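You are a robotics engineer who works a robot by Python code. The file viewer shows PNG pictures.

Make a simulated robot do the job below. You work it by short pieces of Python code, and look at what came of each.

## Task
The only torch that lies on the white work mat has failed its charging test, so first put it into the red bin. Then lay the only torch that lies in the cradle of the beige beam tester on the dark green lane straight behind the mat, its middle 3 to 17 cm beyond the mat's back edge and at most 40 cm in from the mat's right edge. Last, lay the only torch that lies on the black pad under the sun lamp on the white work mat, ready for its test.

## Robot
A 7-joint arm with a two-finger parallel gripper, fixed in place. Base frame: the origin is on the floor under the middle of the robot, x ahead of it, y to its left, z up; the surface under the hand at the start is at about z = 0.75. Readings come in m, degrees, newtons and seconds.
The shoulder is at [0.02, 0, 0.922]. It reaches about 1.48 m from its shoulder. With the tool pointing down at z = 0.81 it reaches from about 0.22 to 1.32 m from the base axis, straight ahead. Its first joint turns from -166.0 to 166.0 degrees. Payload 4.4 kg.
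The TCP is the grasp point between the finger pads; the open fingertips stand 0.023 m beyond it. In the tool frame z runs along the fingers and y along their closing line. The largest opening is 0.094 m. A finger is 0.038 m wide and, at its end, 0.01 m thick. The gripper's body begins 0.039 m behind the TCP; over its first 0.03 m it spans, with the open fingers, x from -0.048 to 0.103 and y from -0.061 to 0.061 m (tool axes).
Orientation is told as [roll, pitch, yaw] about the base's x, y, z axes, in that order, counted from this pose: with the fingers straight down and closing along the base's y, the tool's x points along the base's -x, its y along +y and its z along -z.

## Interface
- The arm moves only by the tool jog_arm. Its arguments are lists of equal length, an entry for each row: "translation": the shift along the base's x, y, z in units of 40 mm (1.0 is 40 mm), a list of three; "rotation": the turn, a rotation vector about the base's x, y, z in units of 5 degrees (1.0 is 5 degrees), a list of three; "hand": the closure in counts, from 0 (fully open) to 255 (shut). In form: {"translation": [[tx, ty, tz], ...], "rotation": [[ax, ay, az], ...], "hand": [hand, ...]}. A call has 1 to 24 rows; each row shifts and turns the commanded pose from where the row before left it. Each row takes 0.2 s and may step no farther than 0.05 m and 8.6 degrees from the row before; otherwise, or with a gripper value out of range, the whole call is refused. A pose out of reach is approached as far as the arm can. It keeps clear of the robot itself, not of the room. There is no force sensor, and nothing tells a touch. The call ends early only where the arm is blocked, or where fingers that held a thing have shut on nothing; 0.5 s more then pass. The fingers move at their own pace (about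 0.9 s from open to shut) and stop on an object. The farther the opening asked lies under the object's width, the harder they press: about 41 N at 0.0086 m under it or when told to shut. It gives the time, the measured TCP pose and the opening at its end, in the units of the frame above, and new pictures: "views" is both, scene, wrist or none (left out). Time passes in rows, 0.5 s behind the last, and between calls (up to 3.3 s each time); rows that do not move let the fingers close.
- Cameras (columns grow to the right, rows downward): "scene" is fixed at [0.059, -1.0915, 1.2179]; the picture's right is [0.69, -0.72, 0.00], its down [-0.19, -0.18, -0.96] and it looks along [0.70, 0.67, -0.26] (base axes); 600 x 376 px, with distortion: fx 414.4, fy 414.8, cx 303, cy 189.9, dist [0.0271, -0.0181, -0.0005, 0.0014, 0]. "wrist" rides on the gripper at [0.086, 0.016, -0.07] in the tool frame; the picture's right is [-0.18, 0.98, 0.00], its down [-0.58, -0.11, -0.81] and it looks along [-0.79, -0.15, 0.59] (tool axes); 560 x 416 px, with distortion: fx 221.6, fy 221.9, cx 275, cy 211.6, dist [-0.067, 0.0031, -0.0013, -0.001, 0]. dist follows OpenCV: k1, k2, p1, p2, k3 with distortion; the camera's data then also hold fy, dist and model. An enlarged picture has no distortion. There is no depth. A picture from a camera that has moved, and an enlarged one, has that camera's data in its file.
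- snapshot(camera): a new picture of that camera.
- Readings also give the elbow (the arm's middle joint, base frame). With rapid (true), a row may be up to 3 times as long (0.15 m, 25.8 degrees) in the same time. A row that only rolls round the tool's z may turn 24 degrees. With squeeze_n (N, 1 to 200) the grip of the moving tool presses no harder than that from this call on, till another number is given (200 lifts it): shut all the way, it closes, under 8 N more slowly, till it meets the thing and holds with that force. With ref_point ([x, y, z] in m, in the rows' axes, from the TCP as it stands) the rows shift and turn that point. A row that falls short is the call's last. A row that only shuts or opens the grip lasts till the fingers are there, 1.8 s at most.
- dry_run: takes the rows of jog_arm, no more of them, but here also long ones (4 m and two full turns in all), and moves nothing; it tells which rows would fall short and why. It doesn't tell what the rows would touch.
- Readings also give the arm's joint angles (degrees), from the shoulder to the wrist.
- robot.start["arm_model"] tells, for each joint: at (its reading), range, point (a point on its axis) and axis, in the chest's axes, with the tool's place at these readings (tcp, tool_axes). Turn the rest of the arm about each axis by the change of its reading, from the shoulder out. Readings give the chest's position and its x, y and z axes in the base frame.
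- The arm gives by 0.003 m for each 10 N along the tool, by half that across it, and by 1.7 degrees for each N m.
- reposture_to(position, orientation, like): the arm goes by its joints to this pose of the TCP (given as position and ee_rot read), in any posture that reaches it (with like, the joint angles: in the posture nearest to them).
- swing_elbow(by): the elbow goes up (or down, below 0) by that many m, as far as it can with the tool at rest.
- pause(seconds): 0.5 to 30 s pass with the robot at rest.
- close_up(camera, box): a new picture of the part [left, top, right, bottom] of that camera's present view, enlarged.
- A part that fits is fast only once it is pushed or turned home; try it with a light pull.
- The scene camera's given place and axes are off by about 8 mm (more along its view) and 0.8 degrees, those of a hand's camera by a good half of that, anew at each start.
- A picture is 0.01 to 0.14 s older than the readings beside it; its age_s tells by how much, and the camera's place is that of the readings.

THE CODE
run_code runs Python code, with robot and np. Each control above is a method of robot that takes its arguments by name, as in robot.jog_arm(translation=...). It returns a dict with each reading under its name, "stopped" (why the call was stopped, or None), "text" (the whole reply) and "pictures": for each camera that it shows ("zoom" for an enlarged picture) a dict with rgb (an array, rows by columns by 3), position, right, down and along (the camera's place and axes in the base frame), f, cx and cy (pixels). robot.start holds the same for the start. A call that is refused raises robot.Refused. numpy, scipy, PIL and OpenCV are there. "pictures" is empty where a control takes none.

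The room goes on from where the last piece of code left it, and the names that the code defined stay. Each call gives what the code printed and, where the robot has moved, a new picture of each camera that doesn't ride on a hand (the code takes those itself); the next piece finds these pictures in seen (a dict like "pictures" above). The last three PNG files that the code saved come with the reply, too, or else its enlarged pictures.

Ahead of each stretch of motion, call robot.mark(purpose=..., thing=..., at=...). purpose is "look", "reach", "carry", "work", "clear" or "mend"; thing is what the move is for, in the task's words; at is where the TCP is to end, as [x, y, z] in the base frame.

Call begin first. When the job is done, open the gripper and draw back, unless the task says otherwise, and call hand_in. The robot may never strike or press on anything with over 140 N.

Request:
begin()

```text
The code runs in /workdir/runs/start0.
clock: 0.0
position: [0.6649, 0.3664, 1.1477]
ee_rot: [0.0, 0.0, 0.0]
gripper_width: 0.0941
joint angles: [-29.5, 3.5, 13.5, 100.4, 0.0, 62.6, 29.5]
elbow: [0.1656, 0.0851, 1.568]
chest position: [0.0002, -0.0001, 0.9225]
chest axes: [[1.0, -0.0002, 0.0], [0.0002, 1.0, 0.0], [0.0, 0.0, 1.0]]
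at 0 s; pictures: scene
```

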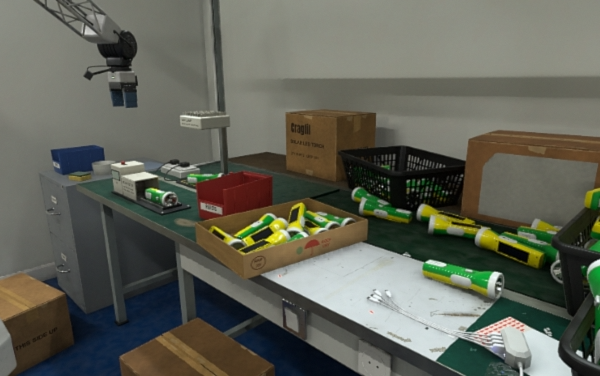

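```python
from PIL import Image
import cv2, json
print({k:v for k,v in robot.start.items() if k not in ('pictures',)})
s=robot.snapshot(camera='scene'); w=robot.snapshot(camera='wrist')
S0=s['pictures']['scene']; W0=w['pictures']['wrist']
print({k:v for k,v in S0.items() if k!='rgb'})
print({k:v for k,v in W0.items() if k!='rgb'})
Image.fromarray(S0['rgb']).resize((1800,1128),Image.LANCZOS).save('s0.png')
Image.fromarray(W0['rgb']).resize((1120,832),Image.LANCZOS).save('w0.png')
```

```text
{'stopped': None, 'text': 'clock: 0.0\nposition: [0.6649, 0.3664, 1.1477]\nee_rot: [0.0, 0.0, 0.0]\ngripper_width: 0.0941\njoint angles: [-29.5, 3.5, 13.5, 100.4, 0.0, 62.6, 29.5]\nelbow: [0.1656, 0.0851, 1.568]\nchest position: [0.0002, -0.0001, 0.9225]\nchest axes: [[1.0, -0.0002, 0.0], [0.0002, 1.0, 0.0], [0.0, 0.0, 1.0]]', 'clock': 0.0, 'position': [0.6649, 0.3664, 1.1477], 'ee_rot': [0.0, 0.0, 0.0], 'gripper_width': 0.0941, 'joint angles': [-29.5, 3.5, 13.5, 100.4, 0.0, 62.6, 29.5], 'elbow': [0.1656, 0.0851, 1.568], 'chest position': [0.0002, -0.0001, 0.9225], 'chest axes': [[1.0, -0.0002, 0.0], [0.0002, 1.0, 0.0], [0.0, 0.0, 1.0]], 'arm_model': {'at': [-29.51, 3.5, 13.52, 100.43, 0.0, 62.55, 29.52], 'range': [[-164.0, 164.0], [-84.0, 118.0], [-26.0, 95.0], [2.0, 147.0], [-164.0, 164.0], [-115.0, 115.0], [-172.0, 172.0]], 'point': [[0.02, 0.0, -0.2219], [0.02, 0.0, 0.0], [0.038, 0.0102, 0.3374], [0.1648, 0.0819, 0.6462], [0.3386, 0.1803, 0.5976], [0.6663, 0.3658, 0.402], [0.6663, 0.3658, 0.332]], 'axis': [[0.0, 0.0, -1.0], [-0.4926, 0.8703, 0.0], [-0.4926, 0.8703, 0.0], [-0.4926, 0.8703, 0.0], [0.7723, 0.4371, -0.4609], [-0.4926, 0.8703, -0.0001], [0.0, -0.0001, -1.0]], 'slides': [False, False, False, False, False, False, False], 'tcp': [0.6663, 0.3658, 0.225], 'tool_axes': [[-1.0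, 0.0002, 0.0], [0.0002, 1.0, -0.0001], [0.0, -0.0001, -1.0]]}}
{'position': array([ 0.059 , -1.0915,  1.2179]), 'right': array([ 0.6904, -0.7234,  0.    ]), 'down': array([-0.1915, -0.1828, -0.9643]), 'along': array([ 0.6976,  0.6658, -0.2647]), 'f': 414.4, 'cx': 303.0, 'cy': 189.9, 'fy': 414.8, 'dist': array([ 0.0271, -0.0181, -0.0005,  0.0014,  0.    ]), 'model': 'radial', 'age_s': 0.019}
{'position': array([0.5782, 0.3844, 1.2174]), 'right': array([0.1838, 0.9829, 0.    ]), 'down': array([ 0.5824, -0.1089,  0.8056]), 'along': array([ 0.792 , -0.1481, -0.5924]), 'f': 221.6, 'cx': 275.0, 'cy': 211.6, 'fy': 221.9, 'dist': array([-0.067 ,  0.0031, -0.0013, -0.001 ,  0.    ]), 'model': 'radial', 'age_s': 0.026}
at 0 s; pictures: s0.png, w0.png
```

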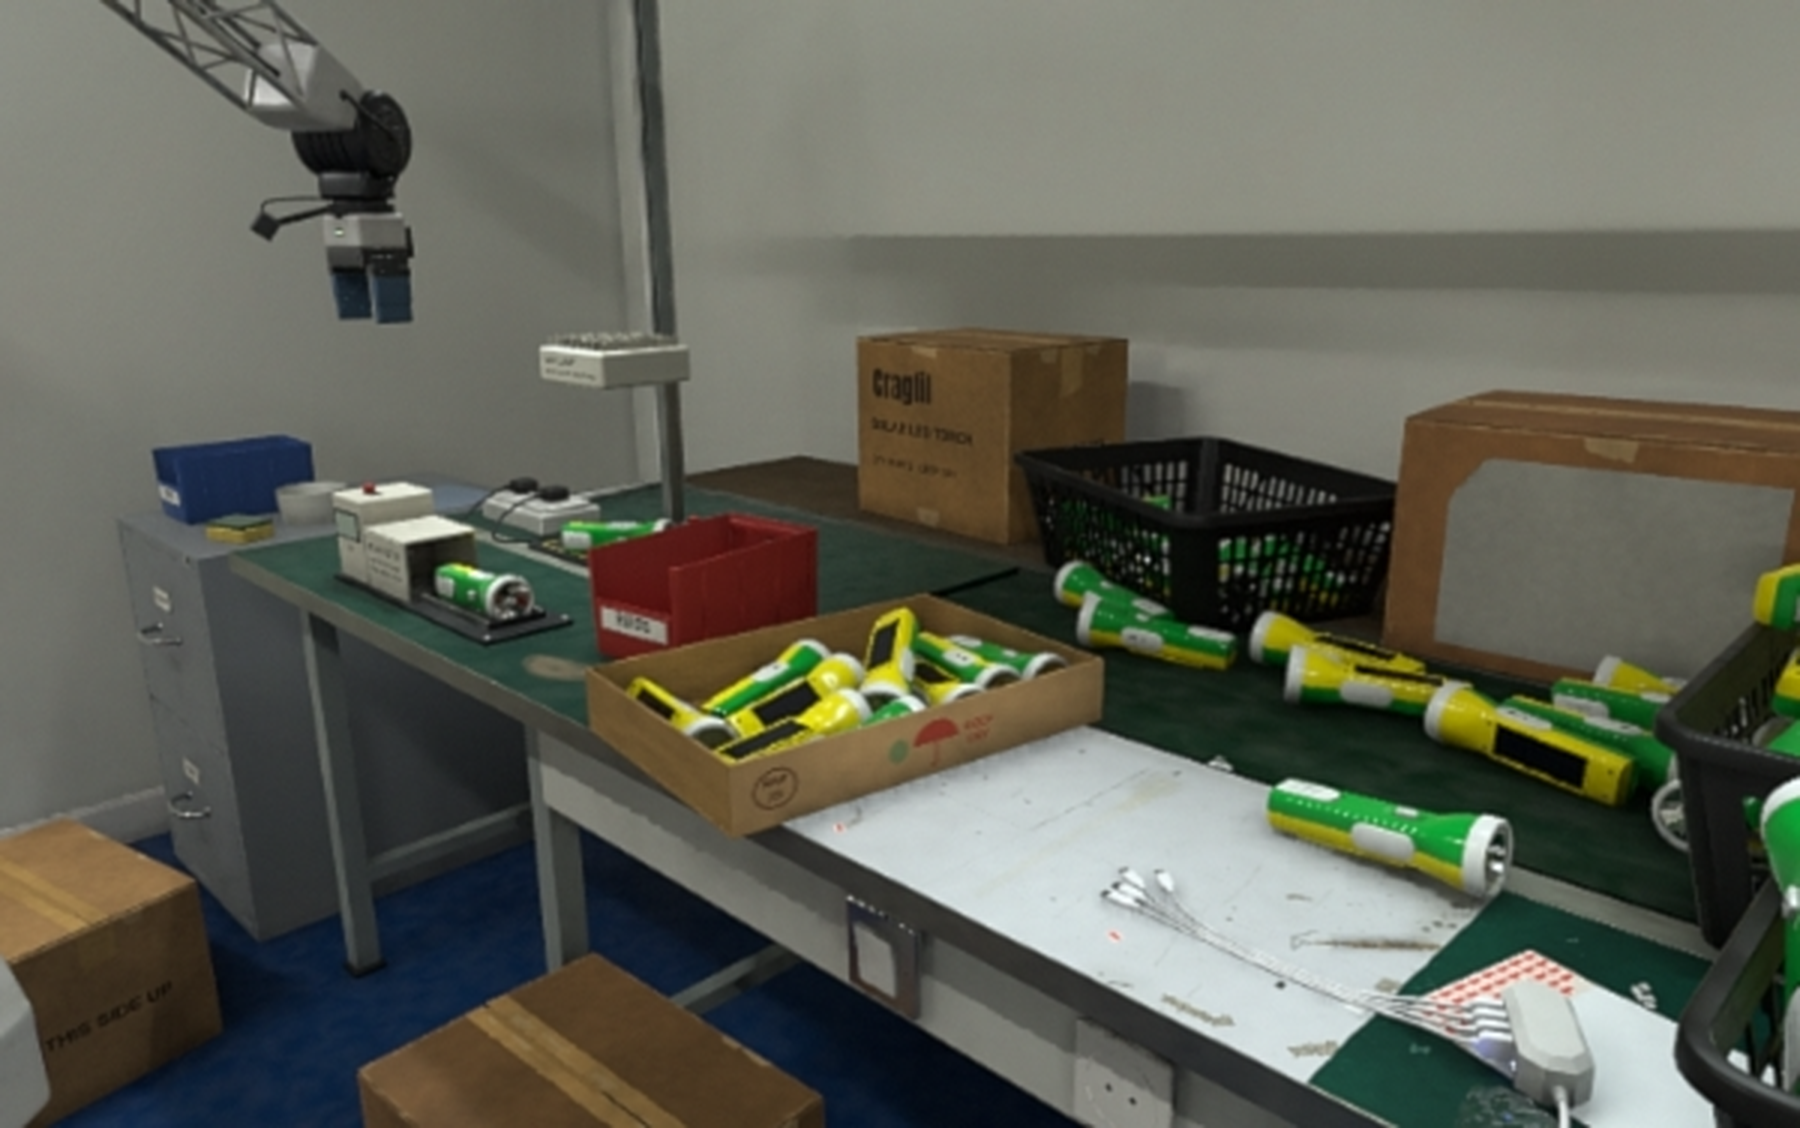

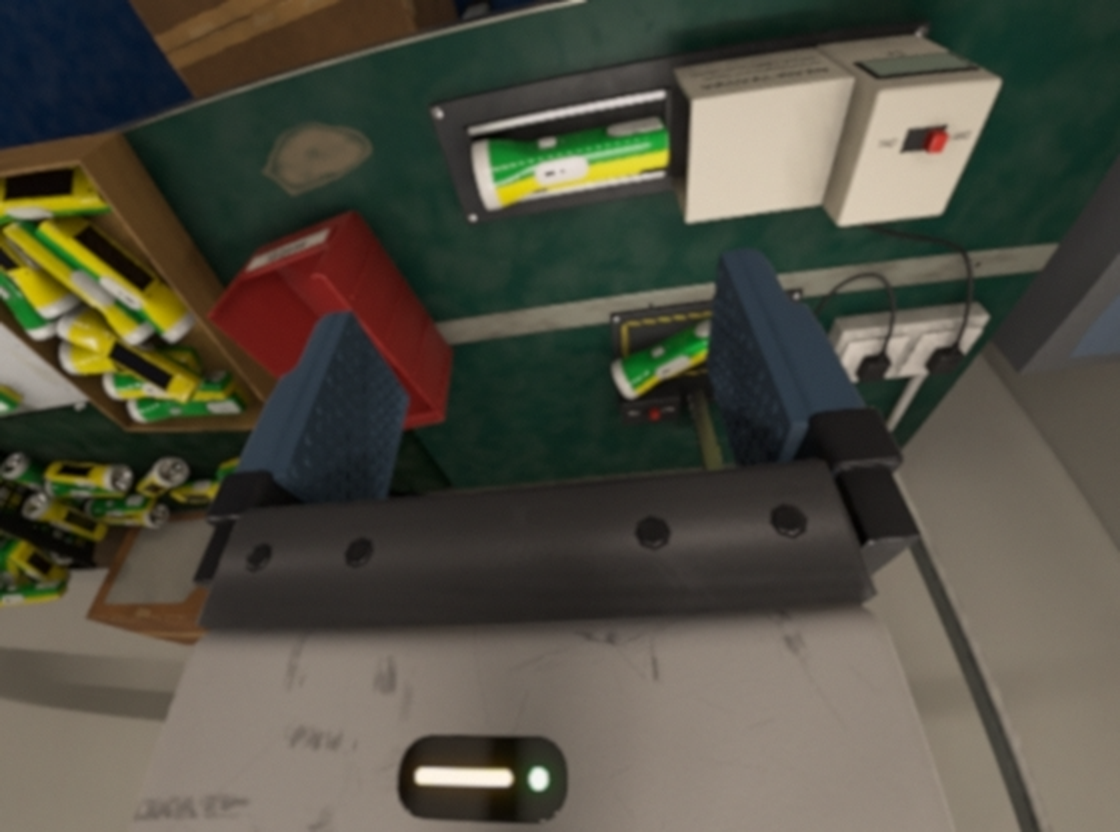

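```python
def cu(cam,box,name):
    r=robot.close_up(camera=cam,box=box)
    p=r['pictures']['zoom']
    Image.fromarray(p['rgb']).save(name)
    print(name,p['rgb'].shape,{k:v for k,v in p.items() if k!='rgb'})
    return p
Z1=cu('scene',[400,235,520,315],'z1.png')
Z2=cu('scene',[100,140,220,220],'z2.png')
Z3=cu('scene',[160,100,310,230],'z3.png')
```

```text
z1.png (377, 600, 3) {'position': array([ 0.059 , -1.0915,  1.2179]), 'right': array([ 0.6904, -0.7234,  0.    ]), 'down': array([-0.1915, -0.1828, -0.9643]), 'along': array([ 0.6976,  0.6658, -0.2647]), 'f': 1957.2, 'cx': -436.3, 'cy': -211.6, 'age_s': 0.019}
z2.png (377, 600, 3) {'position': array([ 0.059 , -1.0915,  1.2179]), 'right': array([ 0.6904, -0.7234,  0.    ]), 'down': array([-0.1915, -0.1828, -0.9643]), 'along': array([ 0.6976,  0.6658, -0.2647]), 'f': 1953.3, 'cx': 972.3, 'cy': 234.6, 'age_s': 0.019}
z3.png (377, 600, 3) {'position': array([ 0.059 , -1.0915,  1.2179]), 'right': array([ 0.6904, -0.7234,  0.    ]), 'down': array([-0.1915, -0.1828, -0.9643]), 'along': array([ 0.6976,  0.6658, -0.2647]), 'f': 1203.3, 'cx': 497.0, 'cy': 260.2, 'age_s': 0.019}
at 0 s; pictures: z1.png, z2.png, z3.png
```

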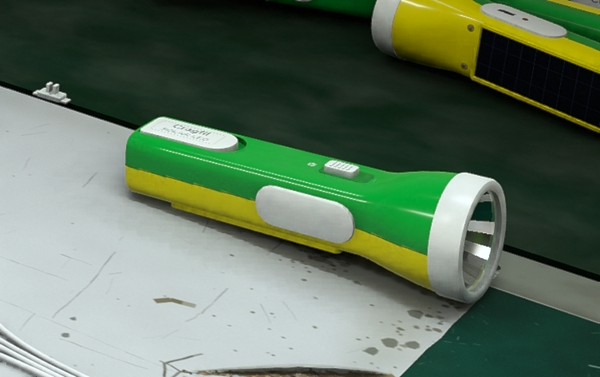

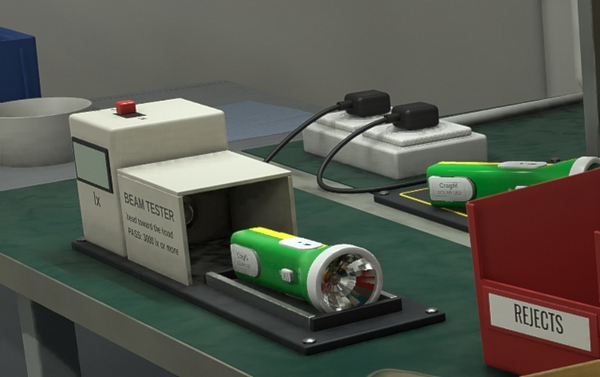

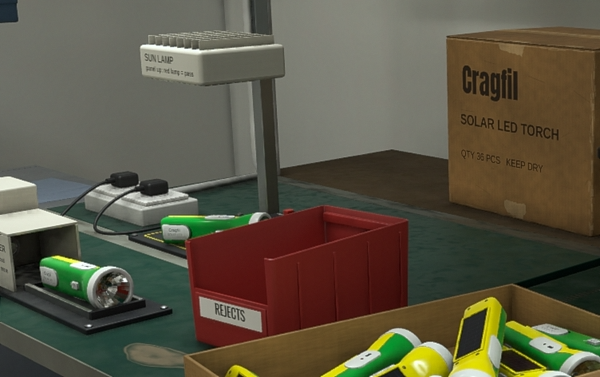

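```python
Z4=cu('wrist',[205,20,365,130],'z4.png')
Z5=cu('wrist',[285,130,405,230],'z5.png')
Z6=cu('wrist',[90,90,250,230],'z6.png')
```

```text
z4.png (414, 560, 3) {'position': array([0.5782, 0.3844, 1.2174]), 'right': array([0.1838, 0.9829, 0.    ]), 'down': array([ 0.5824, -0.1089,  0.8056]), 'along': array([ 0.792 , -0.1481, -0.5924]), 'f': 727.4, 'cx': 243.1, 'cy': 676.8, 'age_s': 0.026}
z5.png (414, 560, 3) {'position': array([0.5782, 0.3844, 1.2174]), 'right': array([0.1838, 0.9829, 0.    ]), 'down': array([ 0.5824, -0.1089,  0.8056]), 'along': array([ 0.792 , -0.1481, -0.5924]), 'f': 888.4, 'cx': -10.0, 'cy': 337.3, 'age_s': 0.026}
z6.png (414, 560, 3) {'position': array([0.5782, 0.3844, 1.2174]), 'right': array([0.1838, 0.9829, 0.    ]), 'down': array([ 0.5824, -0.1089,  0.8056]), 'along': array([ 0.792 , -0.1481, -0.5924]), 'f': 612.5, 'cx': 588.8, 'cy': 359.5, 'age_s': 0.026}
at 0 s; pictures: z4.png, z5.png, z6.png
```

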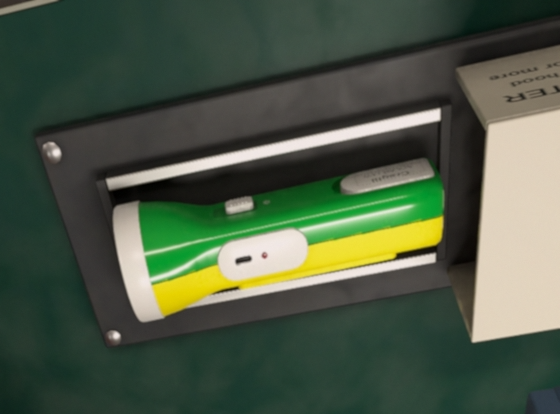

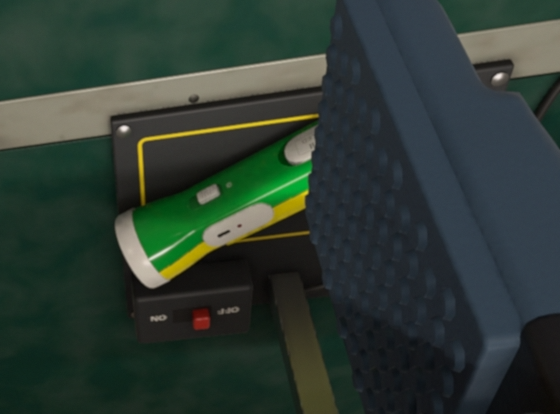

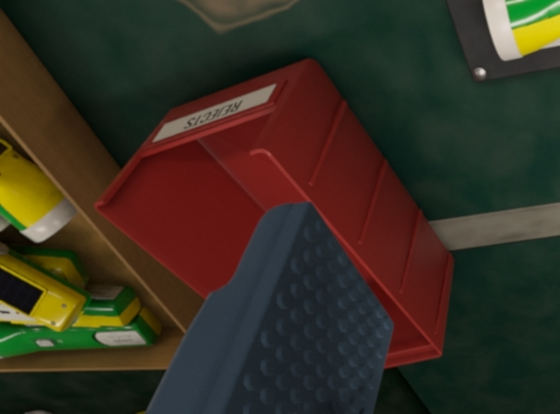

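```python
def ray(P,u,v):
    f=P['f']; fy=P.get('fy',f)
    if 'dist' in P and P['dist'] is not None:
        K=np.array([[f,0,P['cx']],[0,fy,P['cy']],[0,0,1]])
        x,y=cv2.undistortPointsIter(np.array([[[u,v]]],float),K,np.array(P['dist']),None,None,(3,100,1e-9))[0,0]
    else:
        x=(u-P['cx'])/f; y=(v-P['cy'])/fy
    d=x*np.array(P['right'])+y*np.array(P['down'])+np.array(P['along'])
    return np.array(P['position']),d/np.linalg.norm(d)
def onz(P,u,v,z):
    o,d=ray(P,u,v); return o+d*(z-o[2])/d[2]
def tri(*obs):
    A=np.zeros((3,3));b=np.zeros(3);rs=[]
    for P,u,v in obs:
        o,d=ray(P,u,v);M=np.eye(3)-np.outer(d,d);A+=M;b+=M@o;rs.append((o,M))
    p=np.linalg.solve(A,b)
    return p,[round(float(np.linalg.norm(M@(p-o))),4) for o,M in rs]
def proj(P,p):
    p=np.atleast_2d(np.array(p,float))-np.array(P['position'])
    z=p@np.array(P['along']);x=p@np.array(P['right'])/z;y=p@np.array(P['down'])/z
    if 'dist' in P and P['dist'] is not None:
        k1,k2,p1,p2,k3=P['dist'];r2=x*x+y*y;k=1+k1*r2+k2*r2*r2+k3*r2**3
        x,y=x*k+2*p1*x*y+p2*(r2+2*x*x),y*k+p1*(r2+2*y*y)+2*p2*x*y
    return np.stack([P['cx']+P['f']*x,P['cy']+P.get('fy',P['f'])*y],-1)
np.set_printoptions(precision=4,suppress=True)
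print('screw front',tri((Z2,308,340),(Z4,52,152)))
print('screw back',tri((Z2,431,310),(Z4,114,338)))
print('hood top front',tri((Z2,179,193),(Z4,487,122)))
print('hood top back',tri((Z2,290,171),(Z4,472,341)))
print('hood bottom front',tri((Z2,189,286),(Z4,457,68)))
print('bin top front right',tri((Z3,266,260),(Z6,97,206)))
print('bin top front left',tri((Z3,187,240),(Z6,262,151)))
print('bin top back left',tri((Z3,324,206),(Z6,442,355)))
print('bin bottom front left',tri((Z3,197,340),(Z6,313,59)))
print('pad switch',tri((Z3,288,211),(Z5,201,320)))
for n,(u,v) in dict(mat_backleft=(1085,727),mat_backright=(1505,893),mat_frontright=(1310,1085),mat_frontleft=(787,822)).items():
    print(n,onz(S0,u/3-.33,v/3-.33,.75))
```

```text
screw front (array([0.7192, 0.2478, 0.7451]), [0.0111, 0.0111])
screw back (array([0.8271, 0.2473, 0.7438]), [0.0094, 0.0094])
hood top front (array([0.7262, 0.4674, 0.8208]), [0.0136, 0.0136])
hood top back (array([0.8294, 0.4692, 0.8201]), [0.0107, 0.0107])
hood bottom front (array([0.7261, 0.4676, 0.7411]), [0.0134, 0.0134])
bin top front right (array([ 0.8046, -0.0246,  0.8644]), [0.0044, 0.0044])
bin top front left (array([0.7907, 0.1176, 0.862 ]), [0.0085, 0.0085])
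bin top back left (array([1.0274, 0.1534, 0.8609]), [0.0039, 0.0039])
bin bottom front left (array([0.7935, 0.1181, 0.7376]), [0.0093, 0.0093])
pad switch (array([1.1816, 0.4467, 0.7798]), [0.0062, 0.0062])
mat_backleft [ 0.9938 -0.435   0.75  ]
mat_backright [ 0.9497 -0.8402  0.75  ]
mat_frontright [ 0.6534 -0.8368  0.75  ]
mat_frontleft [ 0.6607 -0.3779  0.75  ]
at 0 s; pictures: none, as the robot has not moved
```

```python
Z7=cu('scene',[70,55,170,118],'z7.png')
tcp=np.array([0.6649,0.3664,1.1477])
im=Z7['rgb'].copy()
for sx in(-1,1):
  for y in(-.057,-.047,.047,.057):
    p=tcp+[sx*.019,y,-.023]; q=proj(Z7,p)[0]; print(sx,y,q); cv2.circle(im,tuple(int(round(a)) for a in q),2,(255,0,0),-1)
Image.fromarray(im).resize((1200,754),Image.LANCZOS).save('z7.png')
Z8=cu('scene',[340,170,600,330],'z8.png')
Z9=cu('scene',[250,230,490,376],'z9.png')
```

```text
z7.png (377, 600, 3) {'position': array([ 0.059 , -1.0915,  1.2179]), 'right': array([ 0.6904, -0.7234,  0.    ]), 'down': array([-0.1915, -0.1828, -0.9643]), 'along': array([ 0.6976,  0.6658, -0.2647]), 'f': 2485.5, 'cx': 1392.9, 'cy': 804.4, 'age_s': 0.019}
-1 -0.057 [286.8806 297.7695]
-1 -0.047 [279.1511 296.9174]
-1 0.047 [209.9972 289.2937]
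-1 0.057 [202.9934 288.5216]
1 -0.057 [354.7235 294.4272]
1 -0.047 [346.8177 293.6071]
1 0.047 [276.0216 286.2633]
1 0.057 [268.8451 285.5189]
z8.png (377, 600, 3) {'position': array([ 0.059 , -1.0915,  1.2179]), 'right': array([ 0.6904, -0.7234,  0.    ]), 'down': array([-0.1915, -0.1828, -0.9643]), 'along': array([ 0.6976,  0.6658, -0.2647]), 'f': 968.9, 'cx': -86.1, 'cy': 48.2, 'age_s': 0.019}
z9.png (377, 600, 3) {'position': array([ 0.059 , -1.0915,  1.2179]), 'right': array([ 0.6904, -0.7234,  0.    ]), 'down': array([-0.1915, -0.1828, -0.9643]), 'along': array([ 0.6976,  0.6658, -0.2647]), 'f': 1041.1, 'cx': 133.1, 'cy': -94.6, 'age_s': 0.019}
at 0 s; pictures: z7.png, z8.png, z9.png
```

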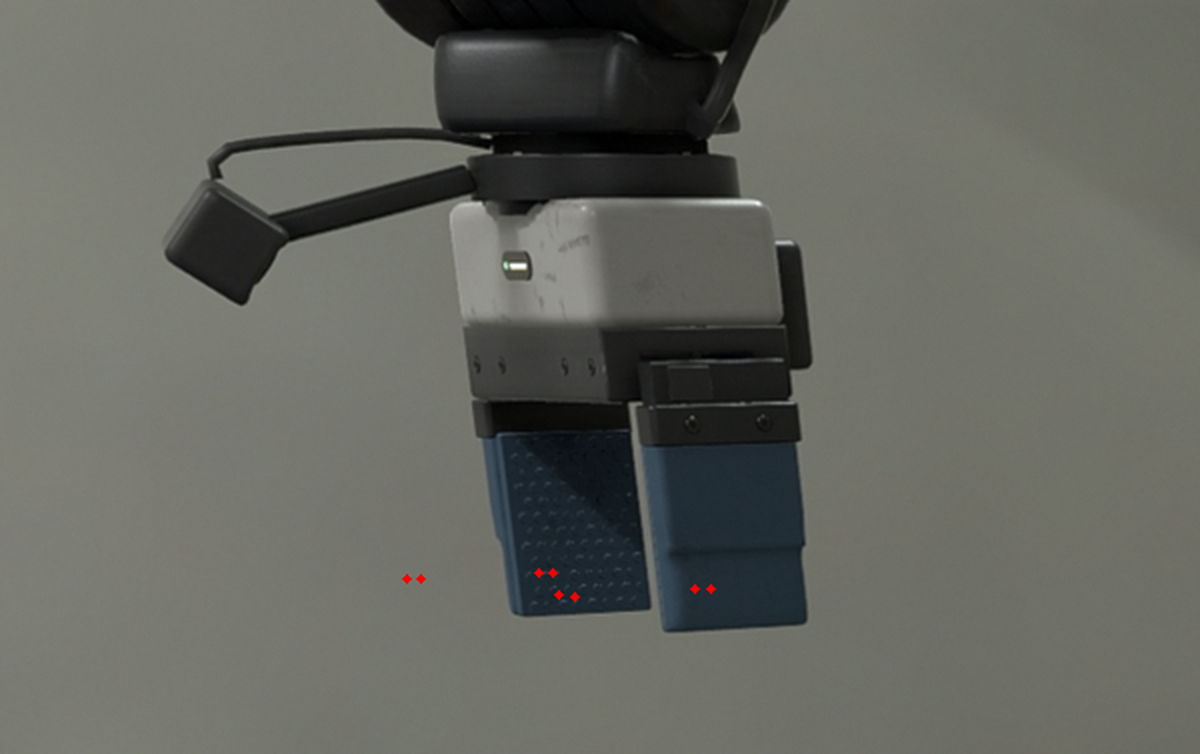

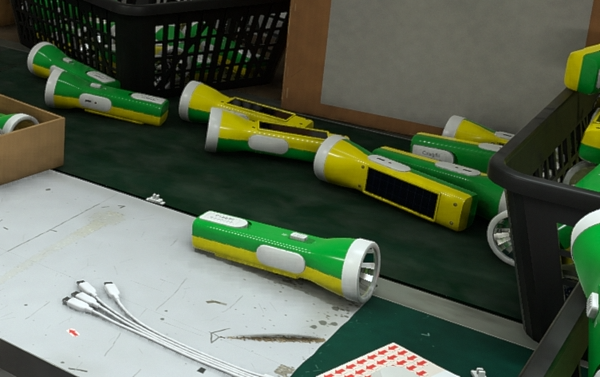

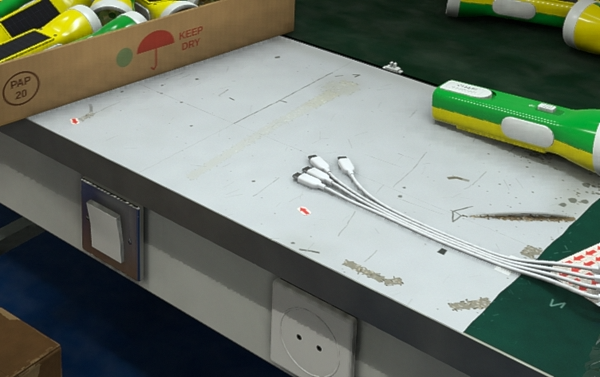

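```python
Z10=cu('wrist',[130,105,430,260],'z10.png')
im=Z10['rgb'].copy()
for sx in(-1,1):
  for y in(-.057,-.047,.047,.057):
    p=tcp+[sx*.019,y,-.023]; q=proj(Z10,p)[0]; print(sx,y,q); cv2.circle(im,tuple(int(round(a)) for a in q),1,(255,255,0),-1)
Image.fromarray(im).resize((1680,1242),Image.LANCZOS).save('z10.png')
Z11=cu('scene',[165,95,255,150],'z11.png')
Z12=cu('scene',[150,150,250,210],'z12.png')
```

```text
z10.png (414, 560, 3) {'position': array([0.5782, 0.3844, 1.2174]), 'right': array([0.1838, 0.9829, 0.    ]), 'down': array([ 0.5824, -0.1089,  0.8056]), 'along': array([ 0.792 , -0.1481, -0.5924]), 'f': 393.8, 'cx': 269.1, 'cy': 261.3, 'age_s': 0.026}
-1 -0.057 [ 67.4156 172.1558]
-1 -0.047 [ 97.6454 167.4091]
-1 0.047 [423.7933 116.1973]
-1 0.057 [463.6905 109.9326]
1 -0.057 [126.3211 248.2767]
1 -0.047 [151.0027 245.254 ]
1 0.047 [409.6109 213.5828]
1 0.057 [440.3119 209.8229]
z11.png (377, 600, 3) {'position': array([ 0.059 , -1.0915,  1.2179]), 'right': array([ 0.6904, -0.7234,  0.    ]), 'down': array([-0.1915, -0.1828, -0.9643]), 'along': array([ 0.6976,  0.6658, -0.2647]), 'f': 2768.1, 'cx': 920.1, 'cy': 637.2, 'age_s': 0.019}
z12.png (377, 600, 3) {'position': array([ 0.059 , -1.0915,  1.2179]), 'right': array([ 0.6904, -0.7234,  0.    ]), 'down': array([-0.1915, -0.1828, -0.9643]), 'along': array([ 0.6976,  0.6658, -0.2647]), 'f': 2494.6, 'cx': 919.1, 'cy': 247.7, 'age_s': 0.019}
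at 0 s; pictures: z10.png, z11.png, z12.png
```

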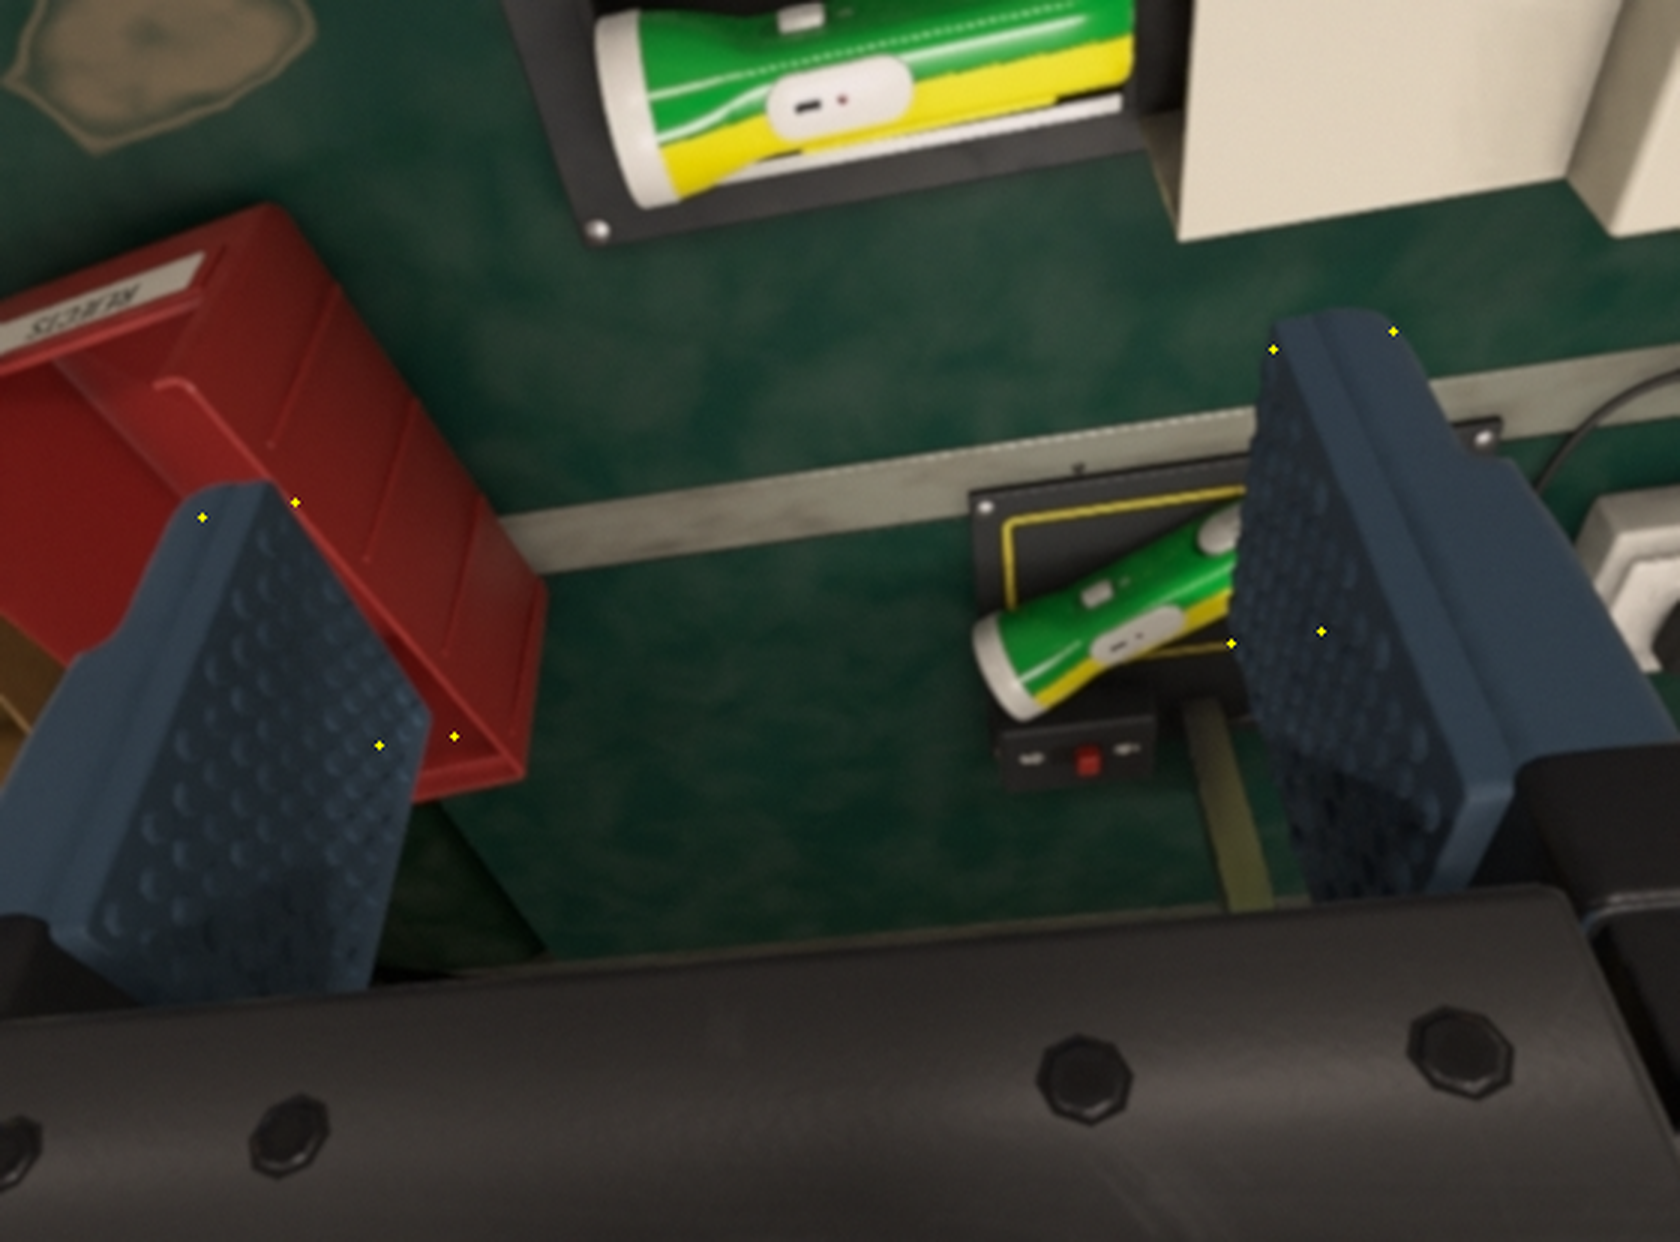

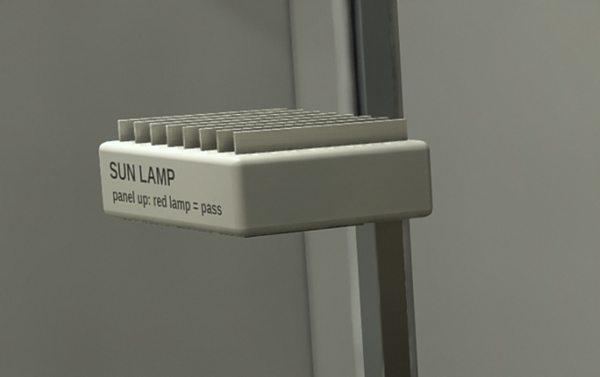

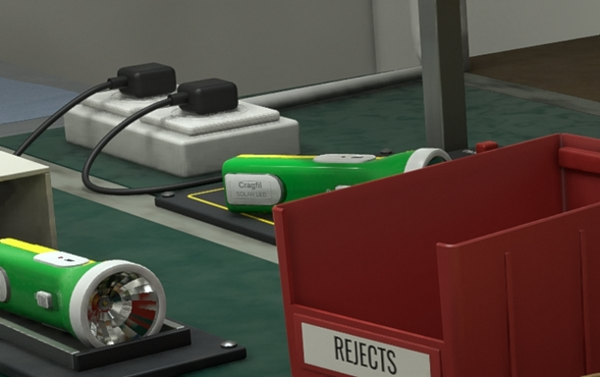

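```python
from scipy.optimize import least_squares
from scipy.spatial.transform import Rotation as Rot, Slerp
CAL={'s':np.zeros(6),'w':np.zeros(6)}
def kind(P): return 's' if np.linalg.norm(np.array(P['position'])-S0['position'])<1e-3 else 'w'
def fix(P,c=None):
    if P.get('fixed'): return P
    c=CAL[kind(P)] if c is None else c[kind(P)]
    R=np.stack([P['right'],P['down'],P['along']],1)
    R2=R@Rot.from_rotvec(c[:3]).as_matrix()
    Q=dict(P);Q['position']=np.array(P['position'])+R@c[3:];Q['right'],Q['down'],Q['along']=R2.T;Q['fixed']=True
    return Q
KNOWN=[] # (P,u,v,xyz,sigma px)
def k3(u,v,s): return (u+.5)/s-.5,(v+.5)/s-.5
for (u,v),o in [((268,480),(-.019,-.047)),((432,712),(.019,-.047)),((1272,322),(-.019,.047)),((1229,610),(.019,.047))]:
    KNOWN.append((Z10,*k3(u,v,3),tcp+[o[0],o[1],-.023],3))
for (u,v),o in [((666,632),(-.019,-.057)),((808,625),(.019,-.057)),((521,616),(-.019,.047)),((651,609),(.019,.047))]:
    KNOWN.append((Z7,*k3(u,v,2),tcp+[o[0],o[1],-.023],2))
PTS={
 'screwF':[(Z2,308,340),(Z4,52,152)],
 'screwB':[(Z2,431,310),(Z4,114,338)],
 'hoodTF':[(Z2,179,193),(Z4,487,122)],
 'hoodTB':[(Z2,290,171),(Z4,472,341)],
 'hoodBF':[(Z2,189,286),(Z4,457,68)],
 'binTFR':[(Z3,266,260),(Z6,97,206)],
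 'binTFL':[(Z3,187,240),(Z6,258,151)],
 'binTBL':[(Z3,324,206),(Z6,442,355)],
 'padsw':[(Z12,486,144),(Z5,201,322)],
 'padscrewL':[(Z12,167,193),(Z5,499,79)],
}
EXTRA=[]
def ba(verbose=True):
    names=list(PTS)
    x0=np.concatenate([CAL['s'],CAL['w']]+[tri(*[(fix(P),u,v) for P,u,v in PTS[n]])[0] for n in names])
    def res(x):
        c={'s':x[:6],'w':x[6:12]};r=[]
        r+=list(x[:3]/np.radians(.6))+list(x[3:6]/[.006,.006,.01])+list(x[6:9]/np.radians(.35))+list(x[9:12]/.004)
        for P,u,v,p,s in KNOWN: r+=list((proj(fix(P,c),p)[0]-[u,v])/s)
        X={n:x[12+3*i:15+3*i] for i,n in enumerate(names)}
        for n in names:
            for P,u,v in PTS[n]:
                s=max(1.5,P['f']*(0.0006 if kind(P)=='s' else 0.002))
                r+=list((proj(fix(P,c),X[n])[0]-[u,v])/s)
        for e in EXTRA: r+=list(e(c,X))
        return np.array(r)
    o=least_squares(res,x0,loss='soft_l1',f_scale=2)
    x=o.x;CAL['s']=x[:6];CAL['w']=x[6:12]
    X={n:x[12+3*i:15+3*i] for i,n in enumerate(names)}
    if verbose:
        print('cost',o.cost,'s',np.degrees(x[:3]),x[3:6],'w',np.degrees(x[6:9]),x[9:12])
        for n in names: print(n,X[n],[np.round(proj(fix(P),X[n])[0]-[u,v],1).tolist() for P,u,v in PTS[n]])
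        print([np.round(proj(fix(P),p)[0]-[u,v],1).tolist() for P,u,v,p,s in KNOWN])
    return X
X=ba()
for z in (.75,):
  for n,(P,u,v) in dict(matBL=(Z9,283,36),matFL=(Z9,27,118),matFR=(Z9,463,333),matBR=(Z8,378,283),edgeF2=(Z9,562,376),edgeB=(Z8,190,213)).items(): print(n,onz(fix(P),u,v,z))
```

```text
cost 6.216236022361714 s [ 0.2966 -0.8295 -0.0678] [-0.0013 -0.0011 -0.0025] w [-0.1075  0.1106  0.019 ] [0.001  0.0018 0.0026]
screwF [0.7091 0.2573 0.7585] [[-0.0, 0.0], [-0.0, 0.0]]
screwB [0.8138 0.2568 0.7592] [[0.1, -0.1], [0.0, -0.1]]
hoodTF [0.7116 0.4689 0.8366] [[-1.1, 0.4], [-0.1, 0.5]]
hoodTB [0.8102 0.4686 0.8391] [[0.5, -0.3], [0.1, -0.3]]
hoodBF [0.7128 0.4699 0.7567] [[0.2, -0.1], [0.0, -0.1]]
binTFR [ 0.7969 -0.0061  0.875 ] [[0.9, -1.1], [0.1, -0.9]]
binTFL [0.7786 0.1311 0.8747] [[-1.2, 1.1], [-0.1, 0.8]]
binTBL [1.0088 0.1662 0.8749] [[0.0, -0.0], [0.0, -0.0]]
padsw [1.1495 0.4459 0.8025] [[-0.2, 0.3], [-0.1, 0.6]]
padscrewL [0.9832 0.6322 0.7624] [[0.5, -0.4], [0.1, -0.6]]
[[0.3, -1.5], [1.6, 2.3], [-0.6, -2.4], [-0.8, 3.4], [2.9, 0.1], [-1.4, 0.1], [-0.5, -0.3], [-0.5, 0.1]]
matBL [ 1.0001 -0.4123  0.75  ]
matFL [ 0.652  -0.3587  0.75  ]
matFR [ 0.6524 -0.8226  0.75  ]
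matBR [ 0.9852 -0.8153  0.75  ]
edgeF2 [ 0.6577 -0.8888  0.75  ]
edgeB [ 1.0035 -0.602   0.75  ]
at 0 s; pictures: none, as the robot has not moved
```

```python
Z13=cu('scene',[413,245,513,308],'z13.png')
Image.fromarray(Z13['rgb']).resize((1800,1131),Image.LANCZOS).save('z13.png')
def topview(P,xr,yr,z,res=.001,grid=.1,name='top.png'):
    P=fix(P)
    xs=np.arange(xr[1],xr[0],-res);ys=np.arange(yr[1],yr[0],-res)
    XX,YY=np.meshgrid(xs,ys,indexing='ij')
    pts=np.stack([XX.ravel(),YY.ravel(),np.full(XX.size,z)],1)
    q=proj(P,pts); d=pts-P['position']; bad=(d@P['along'])/np.linalg.norm(d,axis=1)<.42; q[bad]=-10
    q=q.reshape(*XX.shape,2).astype(np.float32)
    im=cv2.remap(P['rgb'],q[...,0],q[...,1],cv2.INTER_CUBIC)
    for x in np.arange(np.ceil(xr[0]/grid)*grid,xr[1],grid):
        r=int(round((xr[1]-x)/res));cv2.line(im,(0,r),(im.shape[1],r),(255,0,255),1);cv2.putText(im,'%.2f'%x,(2,r-2),0,.45,(0,255,255),1)
    for y in np.arange(np.ceil(yr[0]/grid)*grid,yr[1],grid):
        c=int(round((yr[1]-y)/res));cv2.line(im,(c,0),(c,im.shape[0]),(255,0,255),1);cv2.putText(im,'%.2f'%y,(c+2,12),0,.45,(0,255,255),1)
    Image.fromarray(im).save(name)
topview(S0,(.6,1.5),(-1.05,.1),.75)
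```

```text
z13.png (377, 600, 3) {'position': array([ 0.059 , -1.0915,  1.2179]), 'right': array([ 0.6904, -0.7234,  0.    ]), 'down': array([-0.1915, -0.1828, -0.9643]), 'along': array([ 0.6976,  0.6658, -0.2647]), 'f': 2485.5, 'cx': -653.0, 'cy': -328.3, 'age_s': 0.019}
at 0 s; pictures: z13.png, top.png
```

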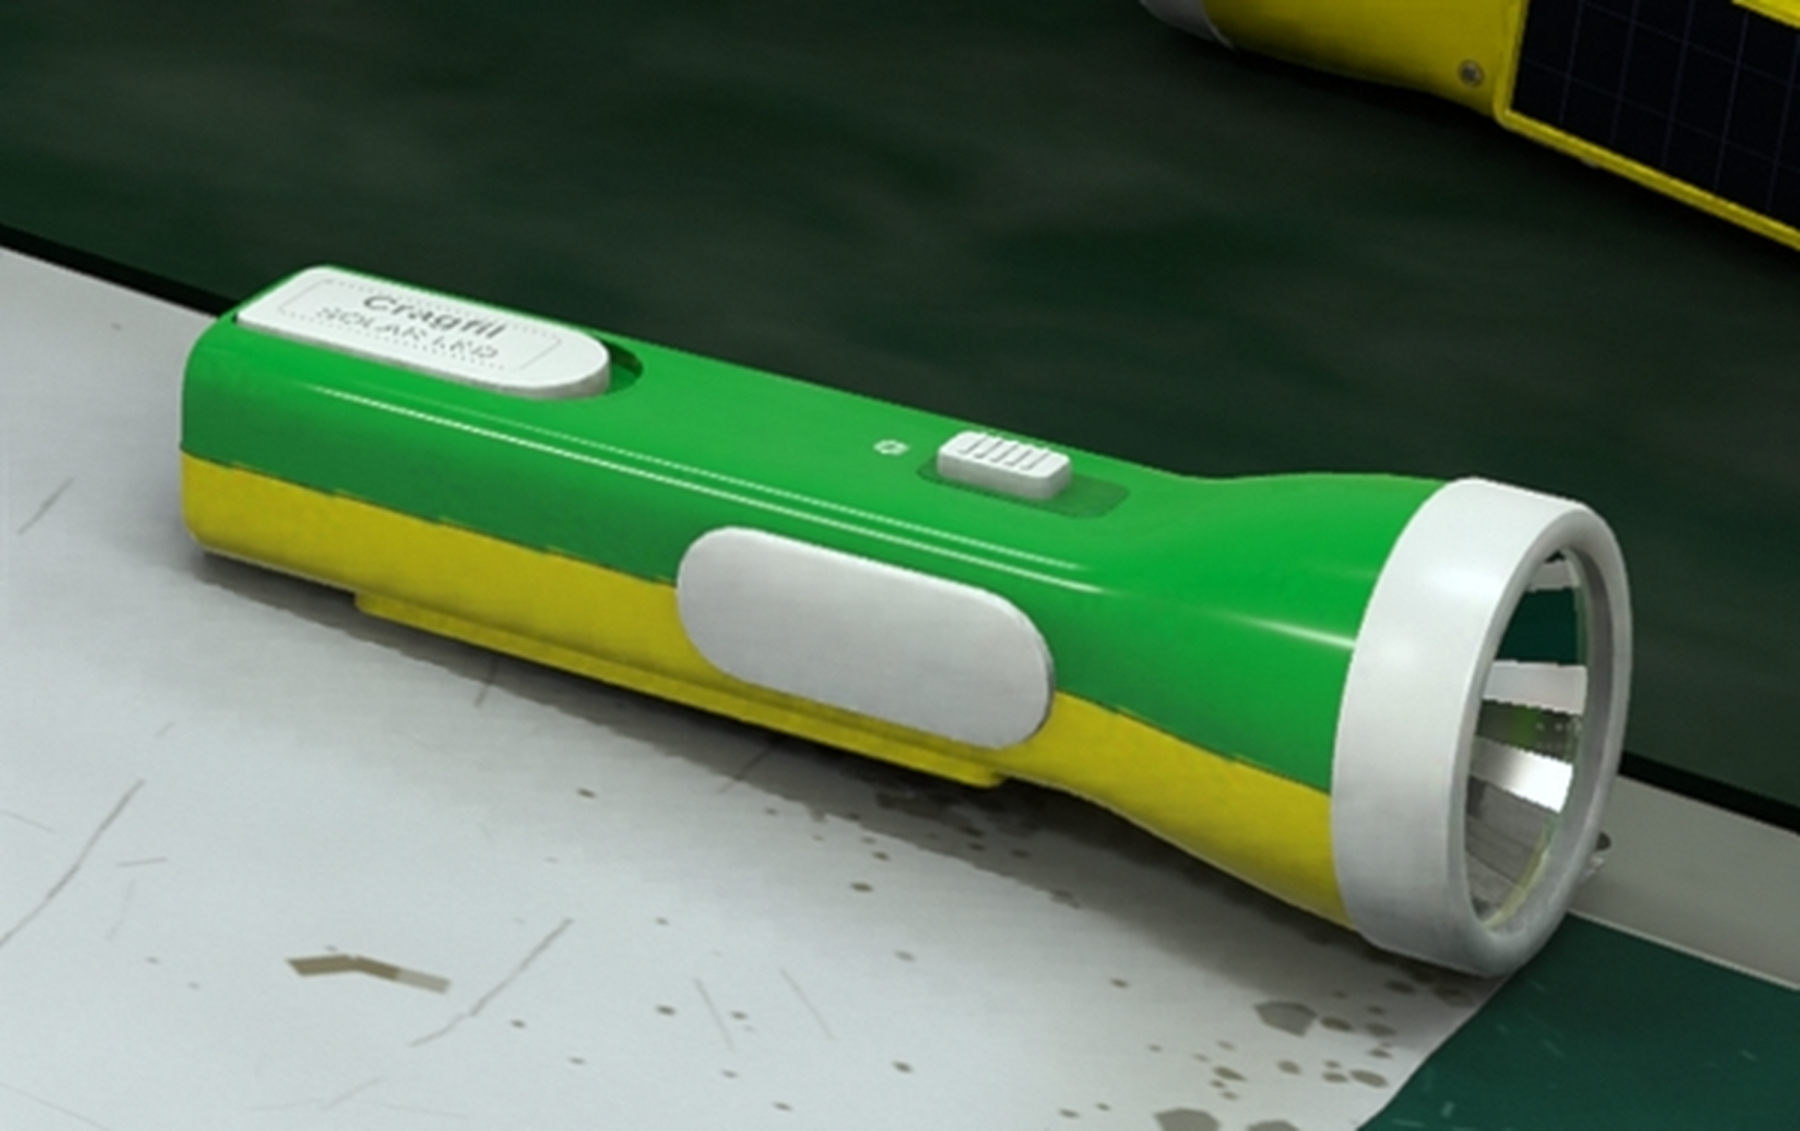

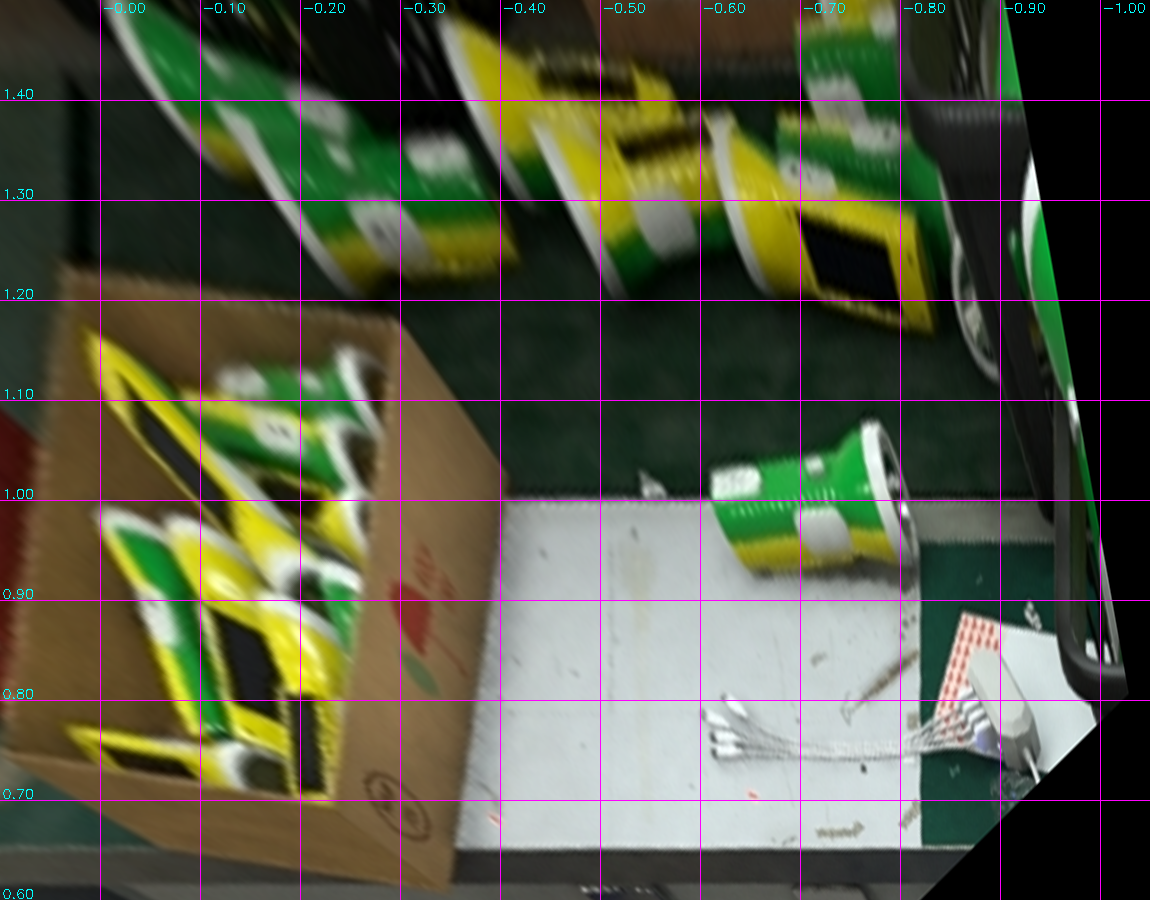

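```python
F=fix(Z13)
print('head c',onz(F,*k3(1537,738,3),.779))
print('head bottom',onz(F,*k3(1505,968,3),.751))
for z in (.786,.79,.794):
  print(z,'label tail',onz(F,*k3(280,292,3),z),'label tip',onz(F,*k3(595,370,3),z+.002),'switch',onz(F,*k3(1005,455,3),z+.008))
print('seam tail',onz(F,*k3(182,452,3),.769),'seam neck',onz(F,*k3(1058,693,3),.776))
print('T2')
print('switch',tri((fix(Z2),285,276),(fix(Z4),239,204)))
print('port',tri((fix(Z2),304,244),(fix(Z4),243,260)))
print('head',onz(fix(Z2),349,281,.787),onz(fix(Z4),128,263,.787),'tail',onz(fix(Z4),442,208,.78))
print('T3')
print('port',tri((fix(Z12),358,157),(fix(Z5),223,234)))
print('head',onz(fix(Z5),137,251,.787))
print('tail label',[onz(fix(Z12),226,190,z) for z in(.776,.78)])
print('pad corner',onz(fix(Z5),111,116,.758),onz(fix(Z5),512,60,.758),'post',onz(fix(Z5),285,275,.758))
# lamp head: rays
for n,(u,v) in dict(fl_bot=(103,215),fr_bot=(243,236),br_bot=(432,216),fl_top=(99,143),fr_top=(240,160),br_top=(429,141),fin=(234,131)).items():
    o,d=ray(fix(Z11),u,v); print(n,[o+d*(y-o[1])/d[1] for y in (.42,.44,.60,.62)])
# right baskets
for n,(u,v) in dict(b1rim=(1660,725),b1bot=(1715,945),b2rim=(1678,1045)).items():
    print(n,[onz(fix(S0),*k3(u,v,3),z) for z in (.75,.88,.92)])
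```

```text
head c [ 0.9431 -0.8179  0.779 ]
head bottom [ 0.9368 -0.8196  0.751 ]
0.786 label tail [ 0.9394 -0.6519  0.786 ] label tip [ 0.9422 -0.6959  0.788 ] switch [ 0.9427 -0.7504  0.794 ]
0.79 label tail [ 0.9313 -0.6559  0.79  ] label tip [ 0.9339 -0.6995  0.792 ] switch [ 0.9344 -0.7536  0.798 ]
0.794 label tail [ 0.9232 -0.66    0.794 ] label tip [ 0.9257 -0.7032  0.796 ] switch [ 0.926  -0.7569  0.802 ]
seam tail [ 0.9182 -0.6503  0.769 ] seam neck [ 0.9197 -0.769   0.776 ]
T2
switch (array([0.7423, 0.3535, 0.7831]), [0.0007, 0.0007])
port (array([0.7603, 0.3523, 0.8065]), [0.0009, 0.0009])
head [0.7636 0.2905 0.787 ] [0.7594 0.2864 0.787 ] tail [0.7662 0.4607 0.78  ]
T3
port (array([1.0445, 0.459 , 0.808 ]), [0.0001, 0.0001])
head [1.075  0.4021 0.787 ]
tail label [array([0.9906, 0.5569, 0.776 ]), array([0.9821, 0.542 , 0.78  ])]
pad corner [0.9724 0.3933 0.758 ] [0.974  0.6387 0.758 ] post [1.1589 0.5181 0.758 ]
fl_bot [array([0.8996, 0.42  , 1.0352]), array([0.9107, 0.44  , 1.0328]), array([0.9999, 0.6   , 1.0132]), array([1.011 , 0.62  , 1.0108])]
fr_bot [array([0.9941, 0.42  , 1.0145]), array([1.0065, 0.44  , 1.0118]), array([1.1057, 0.6   , 0.9901]), array([1.1181, 0.62  , 0.9873])]
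br_bot [array([1.1372, 0.42  , 1.0151]), array([1.1515, 0.44  , 1.0124]), array([1.2659, 0.6   , 0.9908]), array([1.2802, 0.62  , 0.9881])]
fl_top [array([0.9006, 0.42  , 1.0776]), array([0.9118, 0.44  , 1.0757]), array([1.0011, 0.6   , 1.0607]), array([1.0123, 0.62  , 1.0588])]
fr_top [array([0.9955, 0.42  , 1.0612]), array([1.008 , 0.44  , 1.0591]), array([1.1073, 0.6   , 1.0423]), array([1.1197, 0.62  , 1.0402])]
br_top [array([1.1377, 0.42  , 1.0638]), array([1.152 , 0.44  , 1.0618]), array([1.2664, 0.6   , 1.0453]), array([1.2807, 0.62  , 1.0432])]
fin [array([0.9927, 0.42  , 1.0791]), array([1.005 , 0.44  , 1.0772]), array([1.1041, 0.6   , 1.0623]), array([1.1165, 0.62  , 1.0605])]
b1rim [array([ 1.3958, -0.8094,  0.75  ]), array([ 1.0251, -0.8876,  0.88  ]), array([ 0.911 , -0.9117,  0.92  ])]
b1bot [array([ 0.9814, -0.9494,  0.75  ]), array([ 0.7254, -0.9889,  0.88  ]), array([ 0.6466, -1.001 ,  0.92  ])]
b2rim [array([ 0.8413, -0.9619,  0.75  ]), array([ 0.6241, -0.9979,  0.88  ]), array([ 0.5573, -1.009 ,  0.92  ])]
at 0 s; pictures: none, as the robot has not moved
```

```python
def E(r,p,y): return Rot.from_euler('xyz',[r,p,y],degrees=True)
CMD={'p':np.array([0.6649,0.3664,1.1477]),'R':E(0,0,0),'h':0}
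def plan(wps,blend=.06,vmax=.048,amax=.02,wmax=8.0,vend=None):
    # wps: list of (pos,Rot); corners rounded; gives poses row by row
    P=[CMD['p']]+[np.array(w[0],float) for w in wps]; Rs=[CMD['R']]+[w[1] for w in wps]
    Q=[np.r_[p,i] for i,p in enumerate(P)]
    bl=blend if hasattr(blend,'__len__') else [blend]*len(wps)
    pts=[Q[0]]
    def line(a,b): return [a+(b-a)*t for t in np.linspace(0,1,60)[1:]]
    for i in range(1,len(Q)-1):
        l0=np.linalg.norm(P[i]-P[i-1]);l1=np.linalg.norm(P[i+1]-P[i])
        a=Q[i]+(Q[i-1]-Q[i])*min(.5,bl[i-1]/max(l0,1e-6));b=Q[i]+(Q[i+1]-Q[i])*min(.5,bl[i-1]/max(l1,1e-6))
        pts+=line(pts[-1],a); pts+=[(1-t)**2*a+2*t*(1-t)*Q[i]+t*t*b for t in np.linspace(0,1,60)[1:]]
    pts+=line(pts[-1],Q[-1]); pts=np.array(pts)
    sl=Slerp(np.arange(len(Rs)),Rot.concatenate(Rs)); RR=sl(np.clip(pts[:,3],0,len(Rs)-1))
    ds=np.maximum(np.linalg.norm(np.diff(pts[:,:3],axis=0),axis=1),np.degrees((RR[1:]*RR[:-1].inv()).magnitude())*vmax/wmax)+1e-9
    s=np.r_[0,np.cumsum(ds)];L=s[-1]
    ae=amax if vend is None else vend
    for n in range(1,200):
        k=np.arange(n);v=np.minimum(np.minimum((k+.75)*amax,(n-k-.25)*ae),vmax)
        if v.sum()>=L: break
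    sk=np.cumsum(v)*L/v.sum()
    out=np.stack([np.interp(sk,s,pts[:,j]) for j in range(4)],1)
    return out[:,:3],sl(np.clip(out[:,3],0,len(Rs)-1))
def rows(ps,Rs,hand=None):
    p0=CMD['p'];R0=CMD['R'];T=[];W=[]
    for i in range(len(ps)):
        T.append(((ps[i]-p0)/.04).tolist());W.append((np.degrees((Rs[i]*R0.inv()).as_rotvec())/5).tolist());p0=ps[i];R0=Rs[i]
    if hand is None: hand=CMD['h']
    H=[int(hand)]*len(T) if np.isscalar(hand) else [int(h) for h in hand]
    return dict(translation=T,rotation=W,hand=H)
LAST={}
def run(ps,Rs,hand=None,views=None,**kw):
    a=rows(ps,Rs,hand)
    if views: kw['views']=views
    r=robot.jog_arm(**a,**kw)
    CMD['p']=ps[-1].copy();CMD['R']=Rs[len(ps)-1];CMD['h']=a['hand'][-1]
    LAST['r']=r
    print(len(ps),'rows; stopped:',r['stopped'],'| t',r['clock'],'pos',r['position'],'rot',r['ee_rot'],'w',r['gripper_width'],'| cmd',CMD['p'],CMD['R'].as_euler('xyz',degrees=True),'| q',r['joint angles'],'elbow',r['elbow'])
    if r['stopped']: print(r['text'])
    return r
def show(P,name,s=2): Image.fromarray(P['rgb']).resize((P['rgb'].shape[1]*s,P['rgb'].shape[0]*s),Image.LANCZOS).save(name)
ps,Rs=plan([((.80,.03,1.11),E(0,0,-26))])
print(robot.dry_run(**rows(np.array([[.8,.03,1.11],[.939,-.715,.90],[.939,-.735,.78]]),Rot.concatenate([E(0,0,-26),E(0,0,-88),E(0,0,-88)])))['text'])
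robot.mark(purpose='reach',thing='torch on the white work mat',at=[.939,-.735,.78])
r=run(ps,Rs,views='wrist')
W1=r['pictures']['wrist'];show(W1,'w1.png');R1=r
```

```text
every row is in reach
10 rows; stopped: None | t 2.4 pos [0.8038, 0.0311, 1.1092] rot [0.2, 0.0, -26.1] w 0.0941 | cmd [0.8  0.03 1.11] [  0.   0. -26.] | q [-2.2, 7.2, 15.3, 97.0, 0.2, 60.5, 28.2] elbow [0.2345, 0.0088, 1.5521]
at 2 s; pictures: scene, w1.png
```

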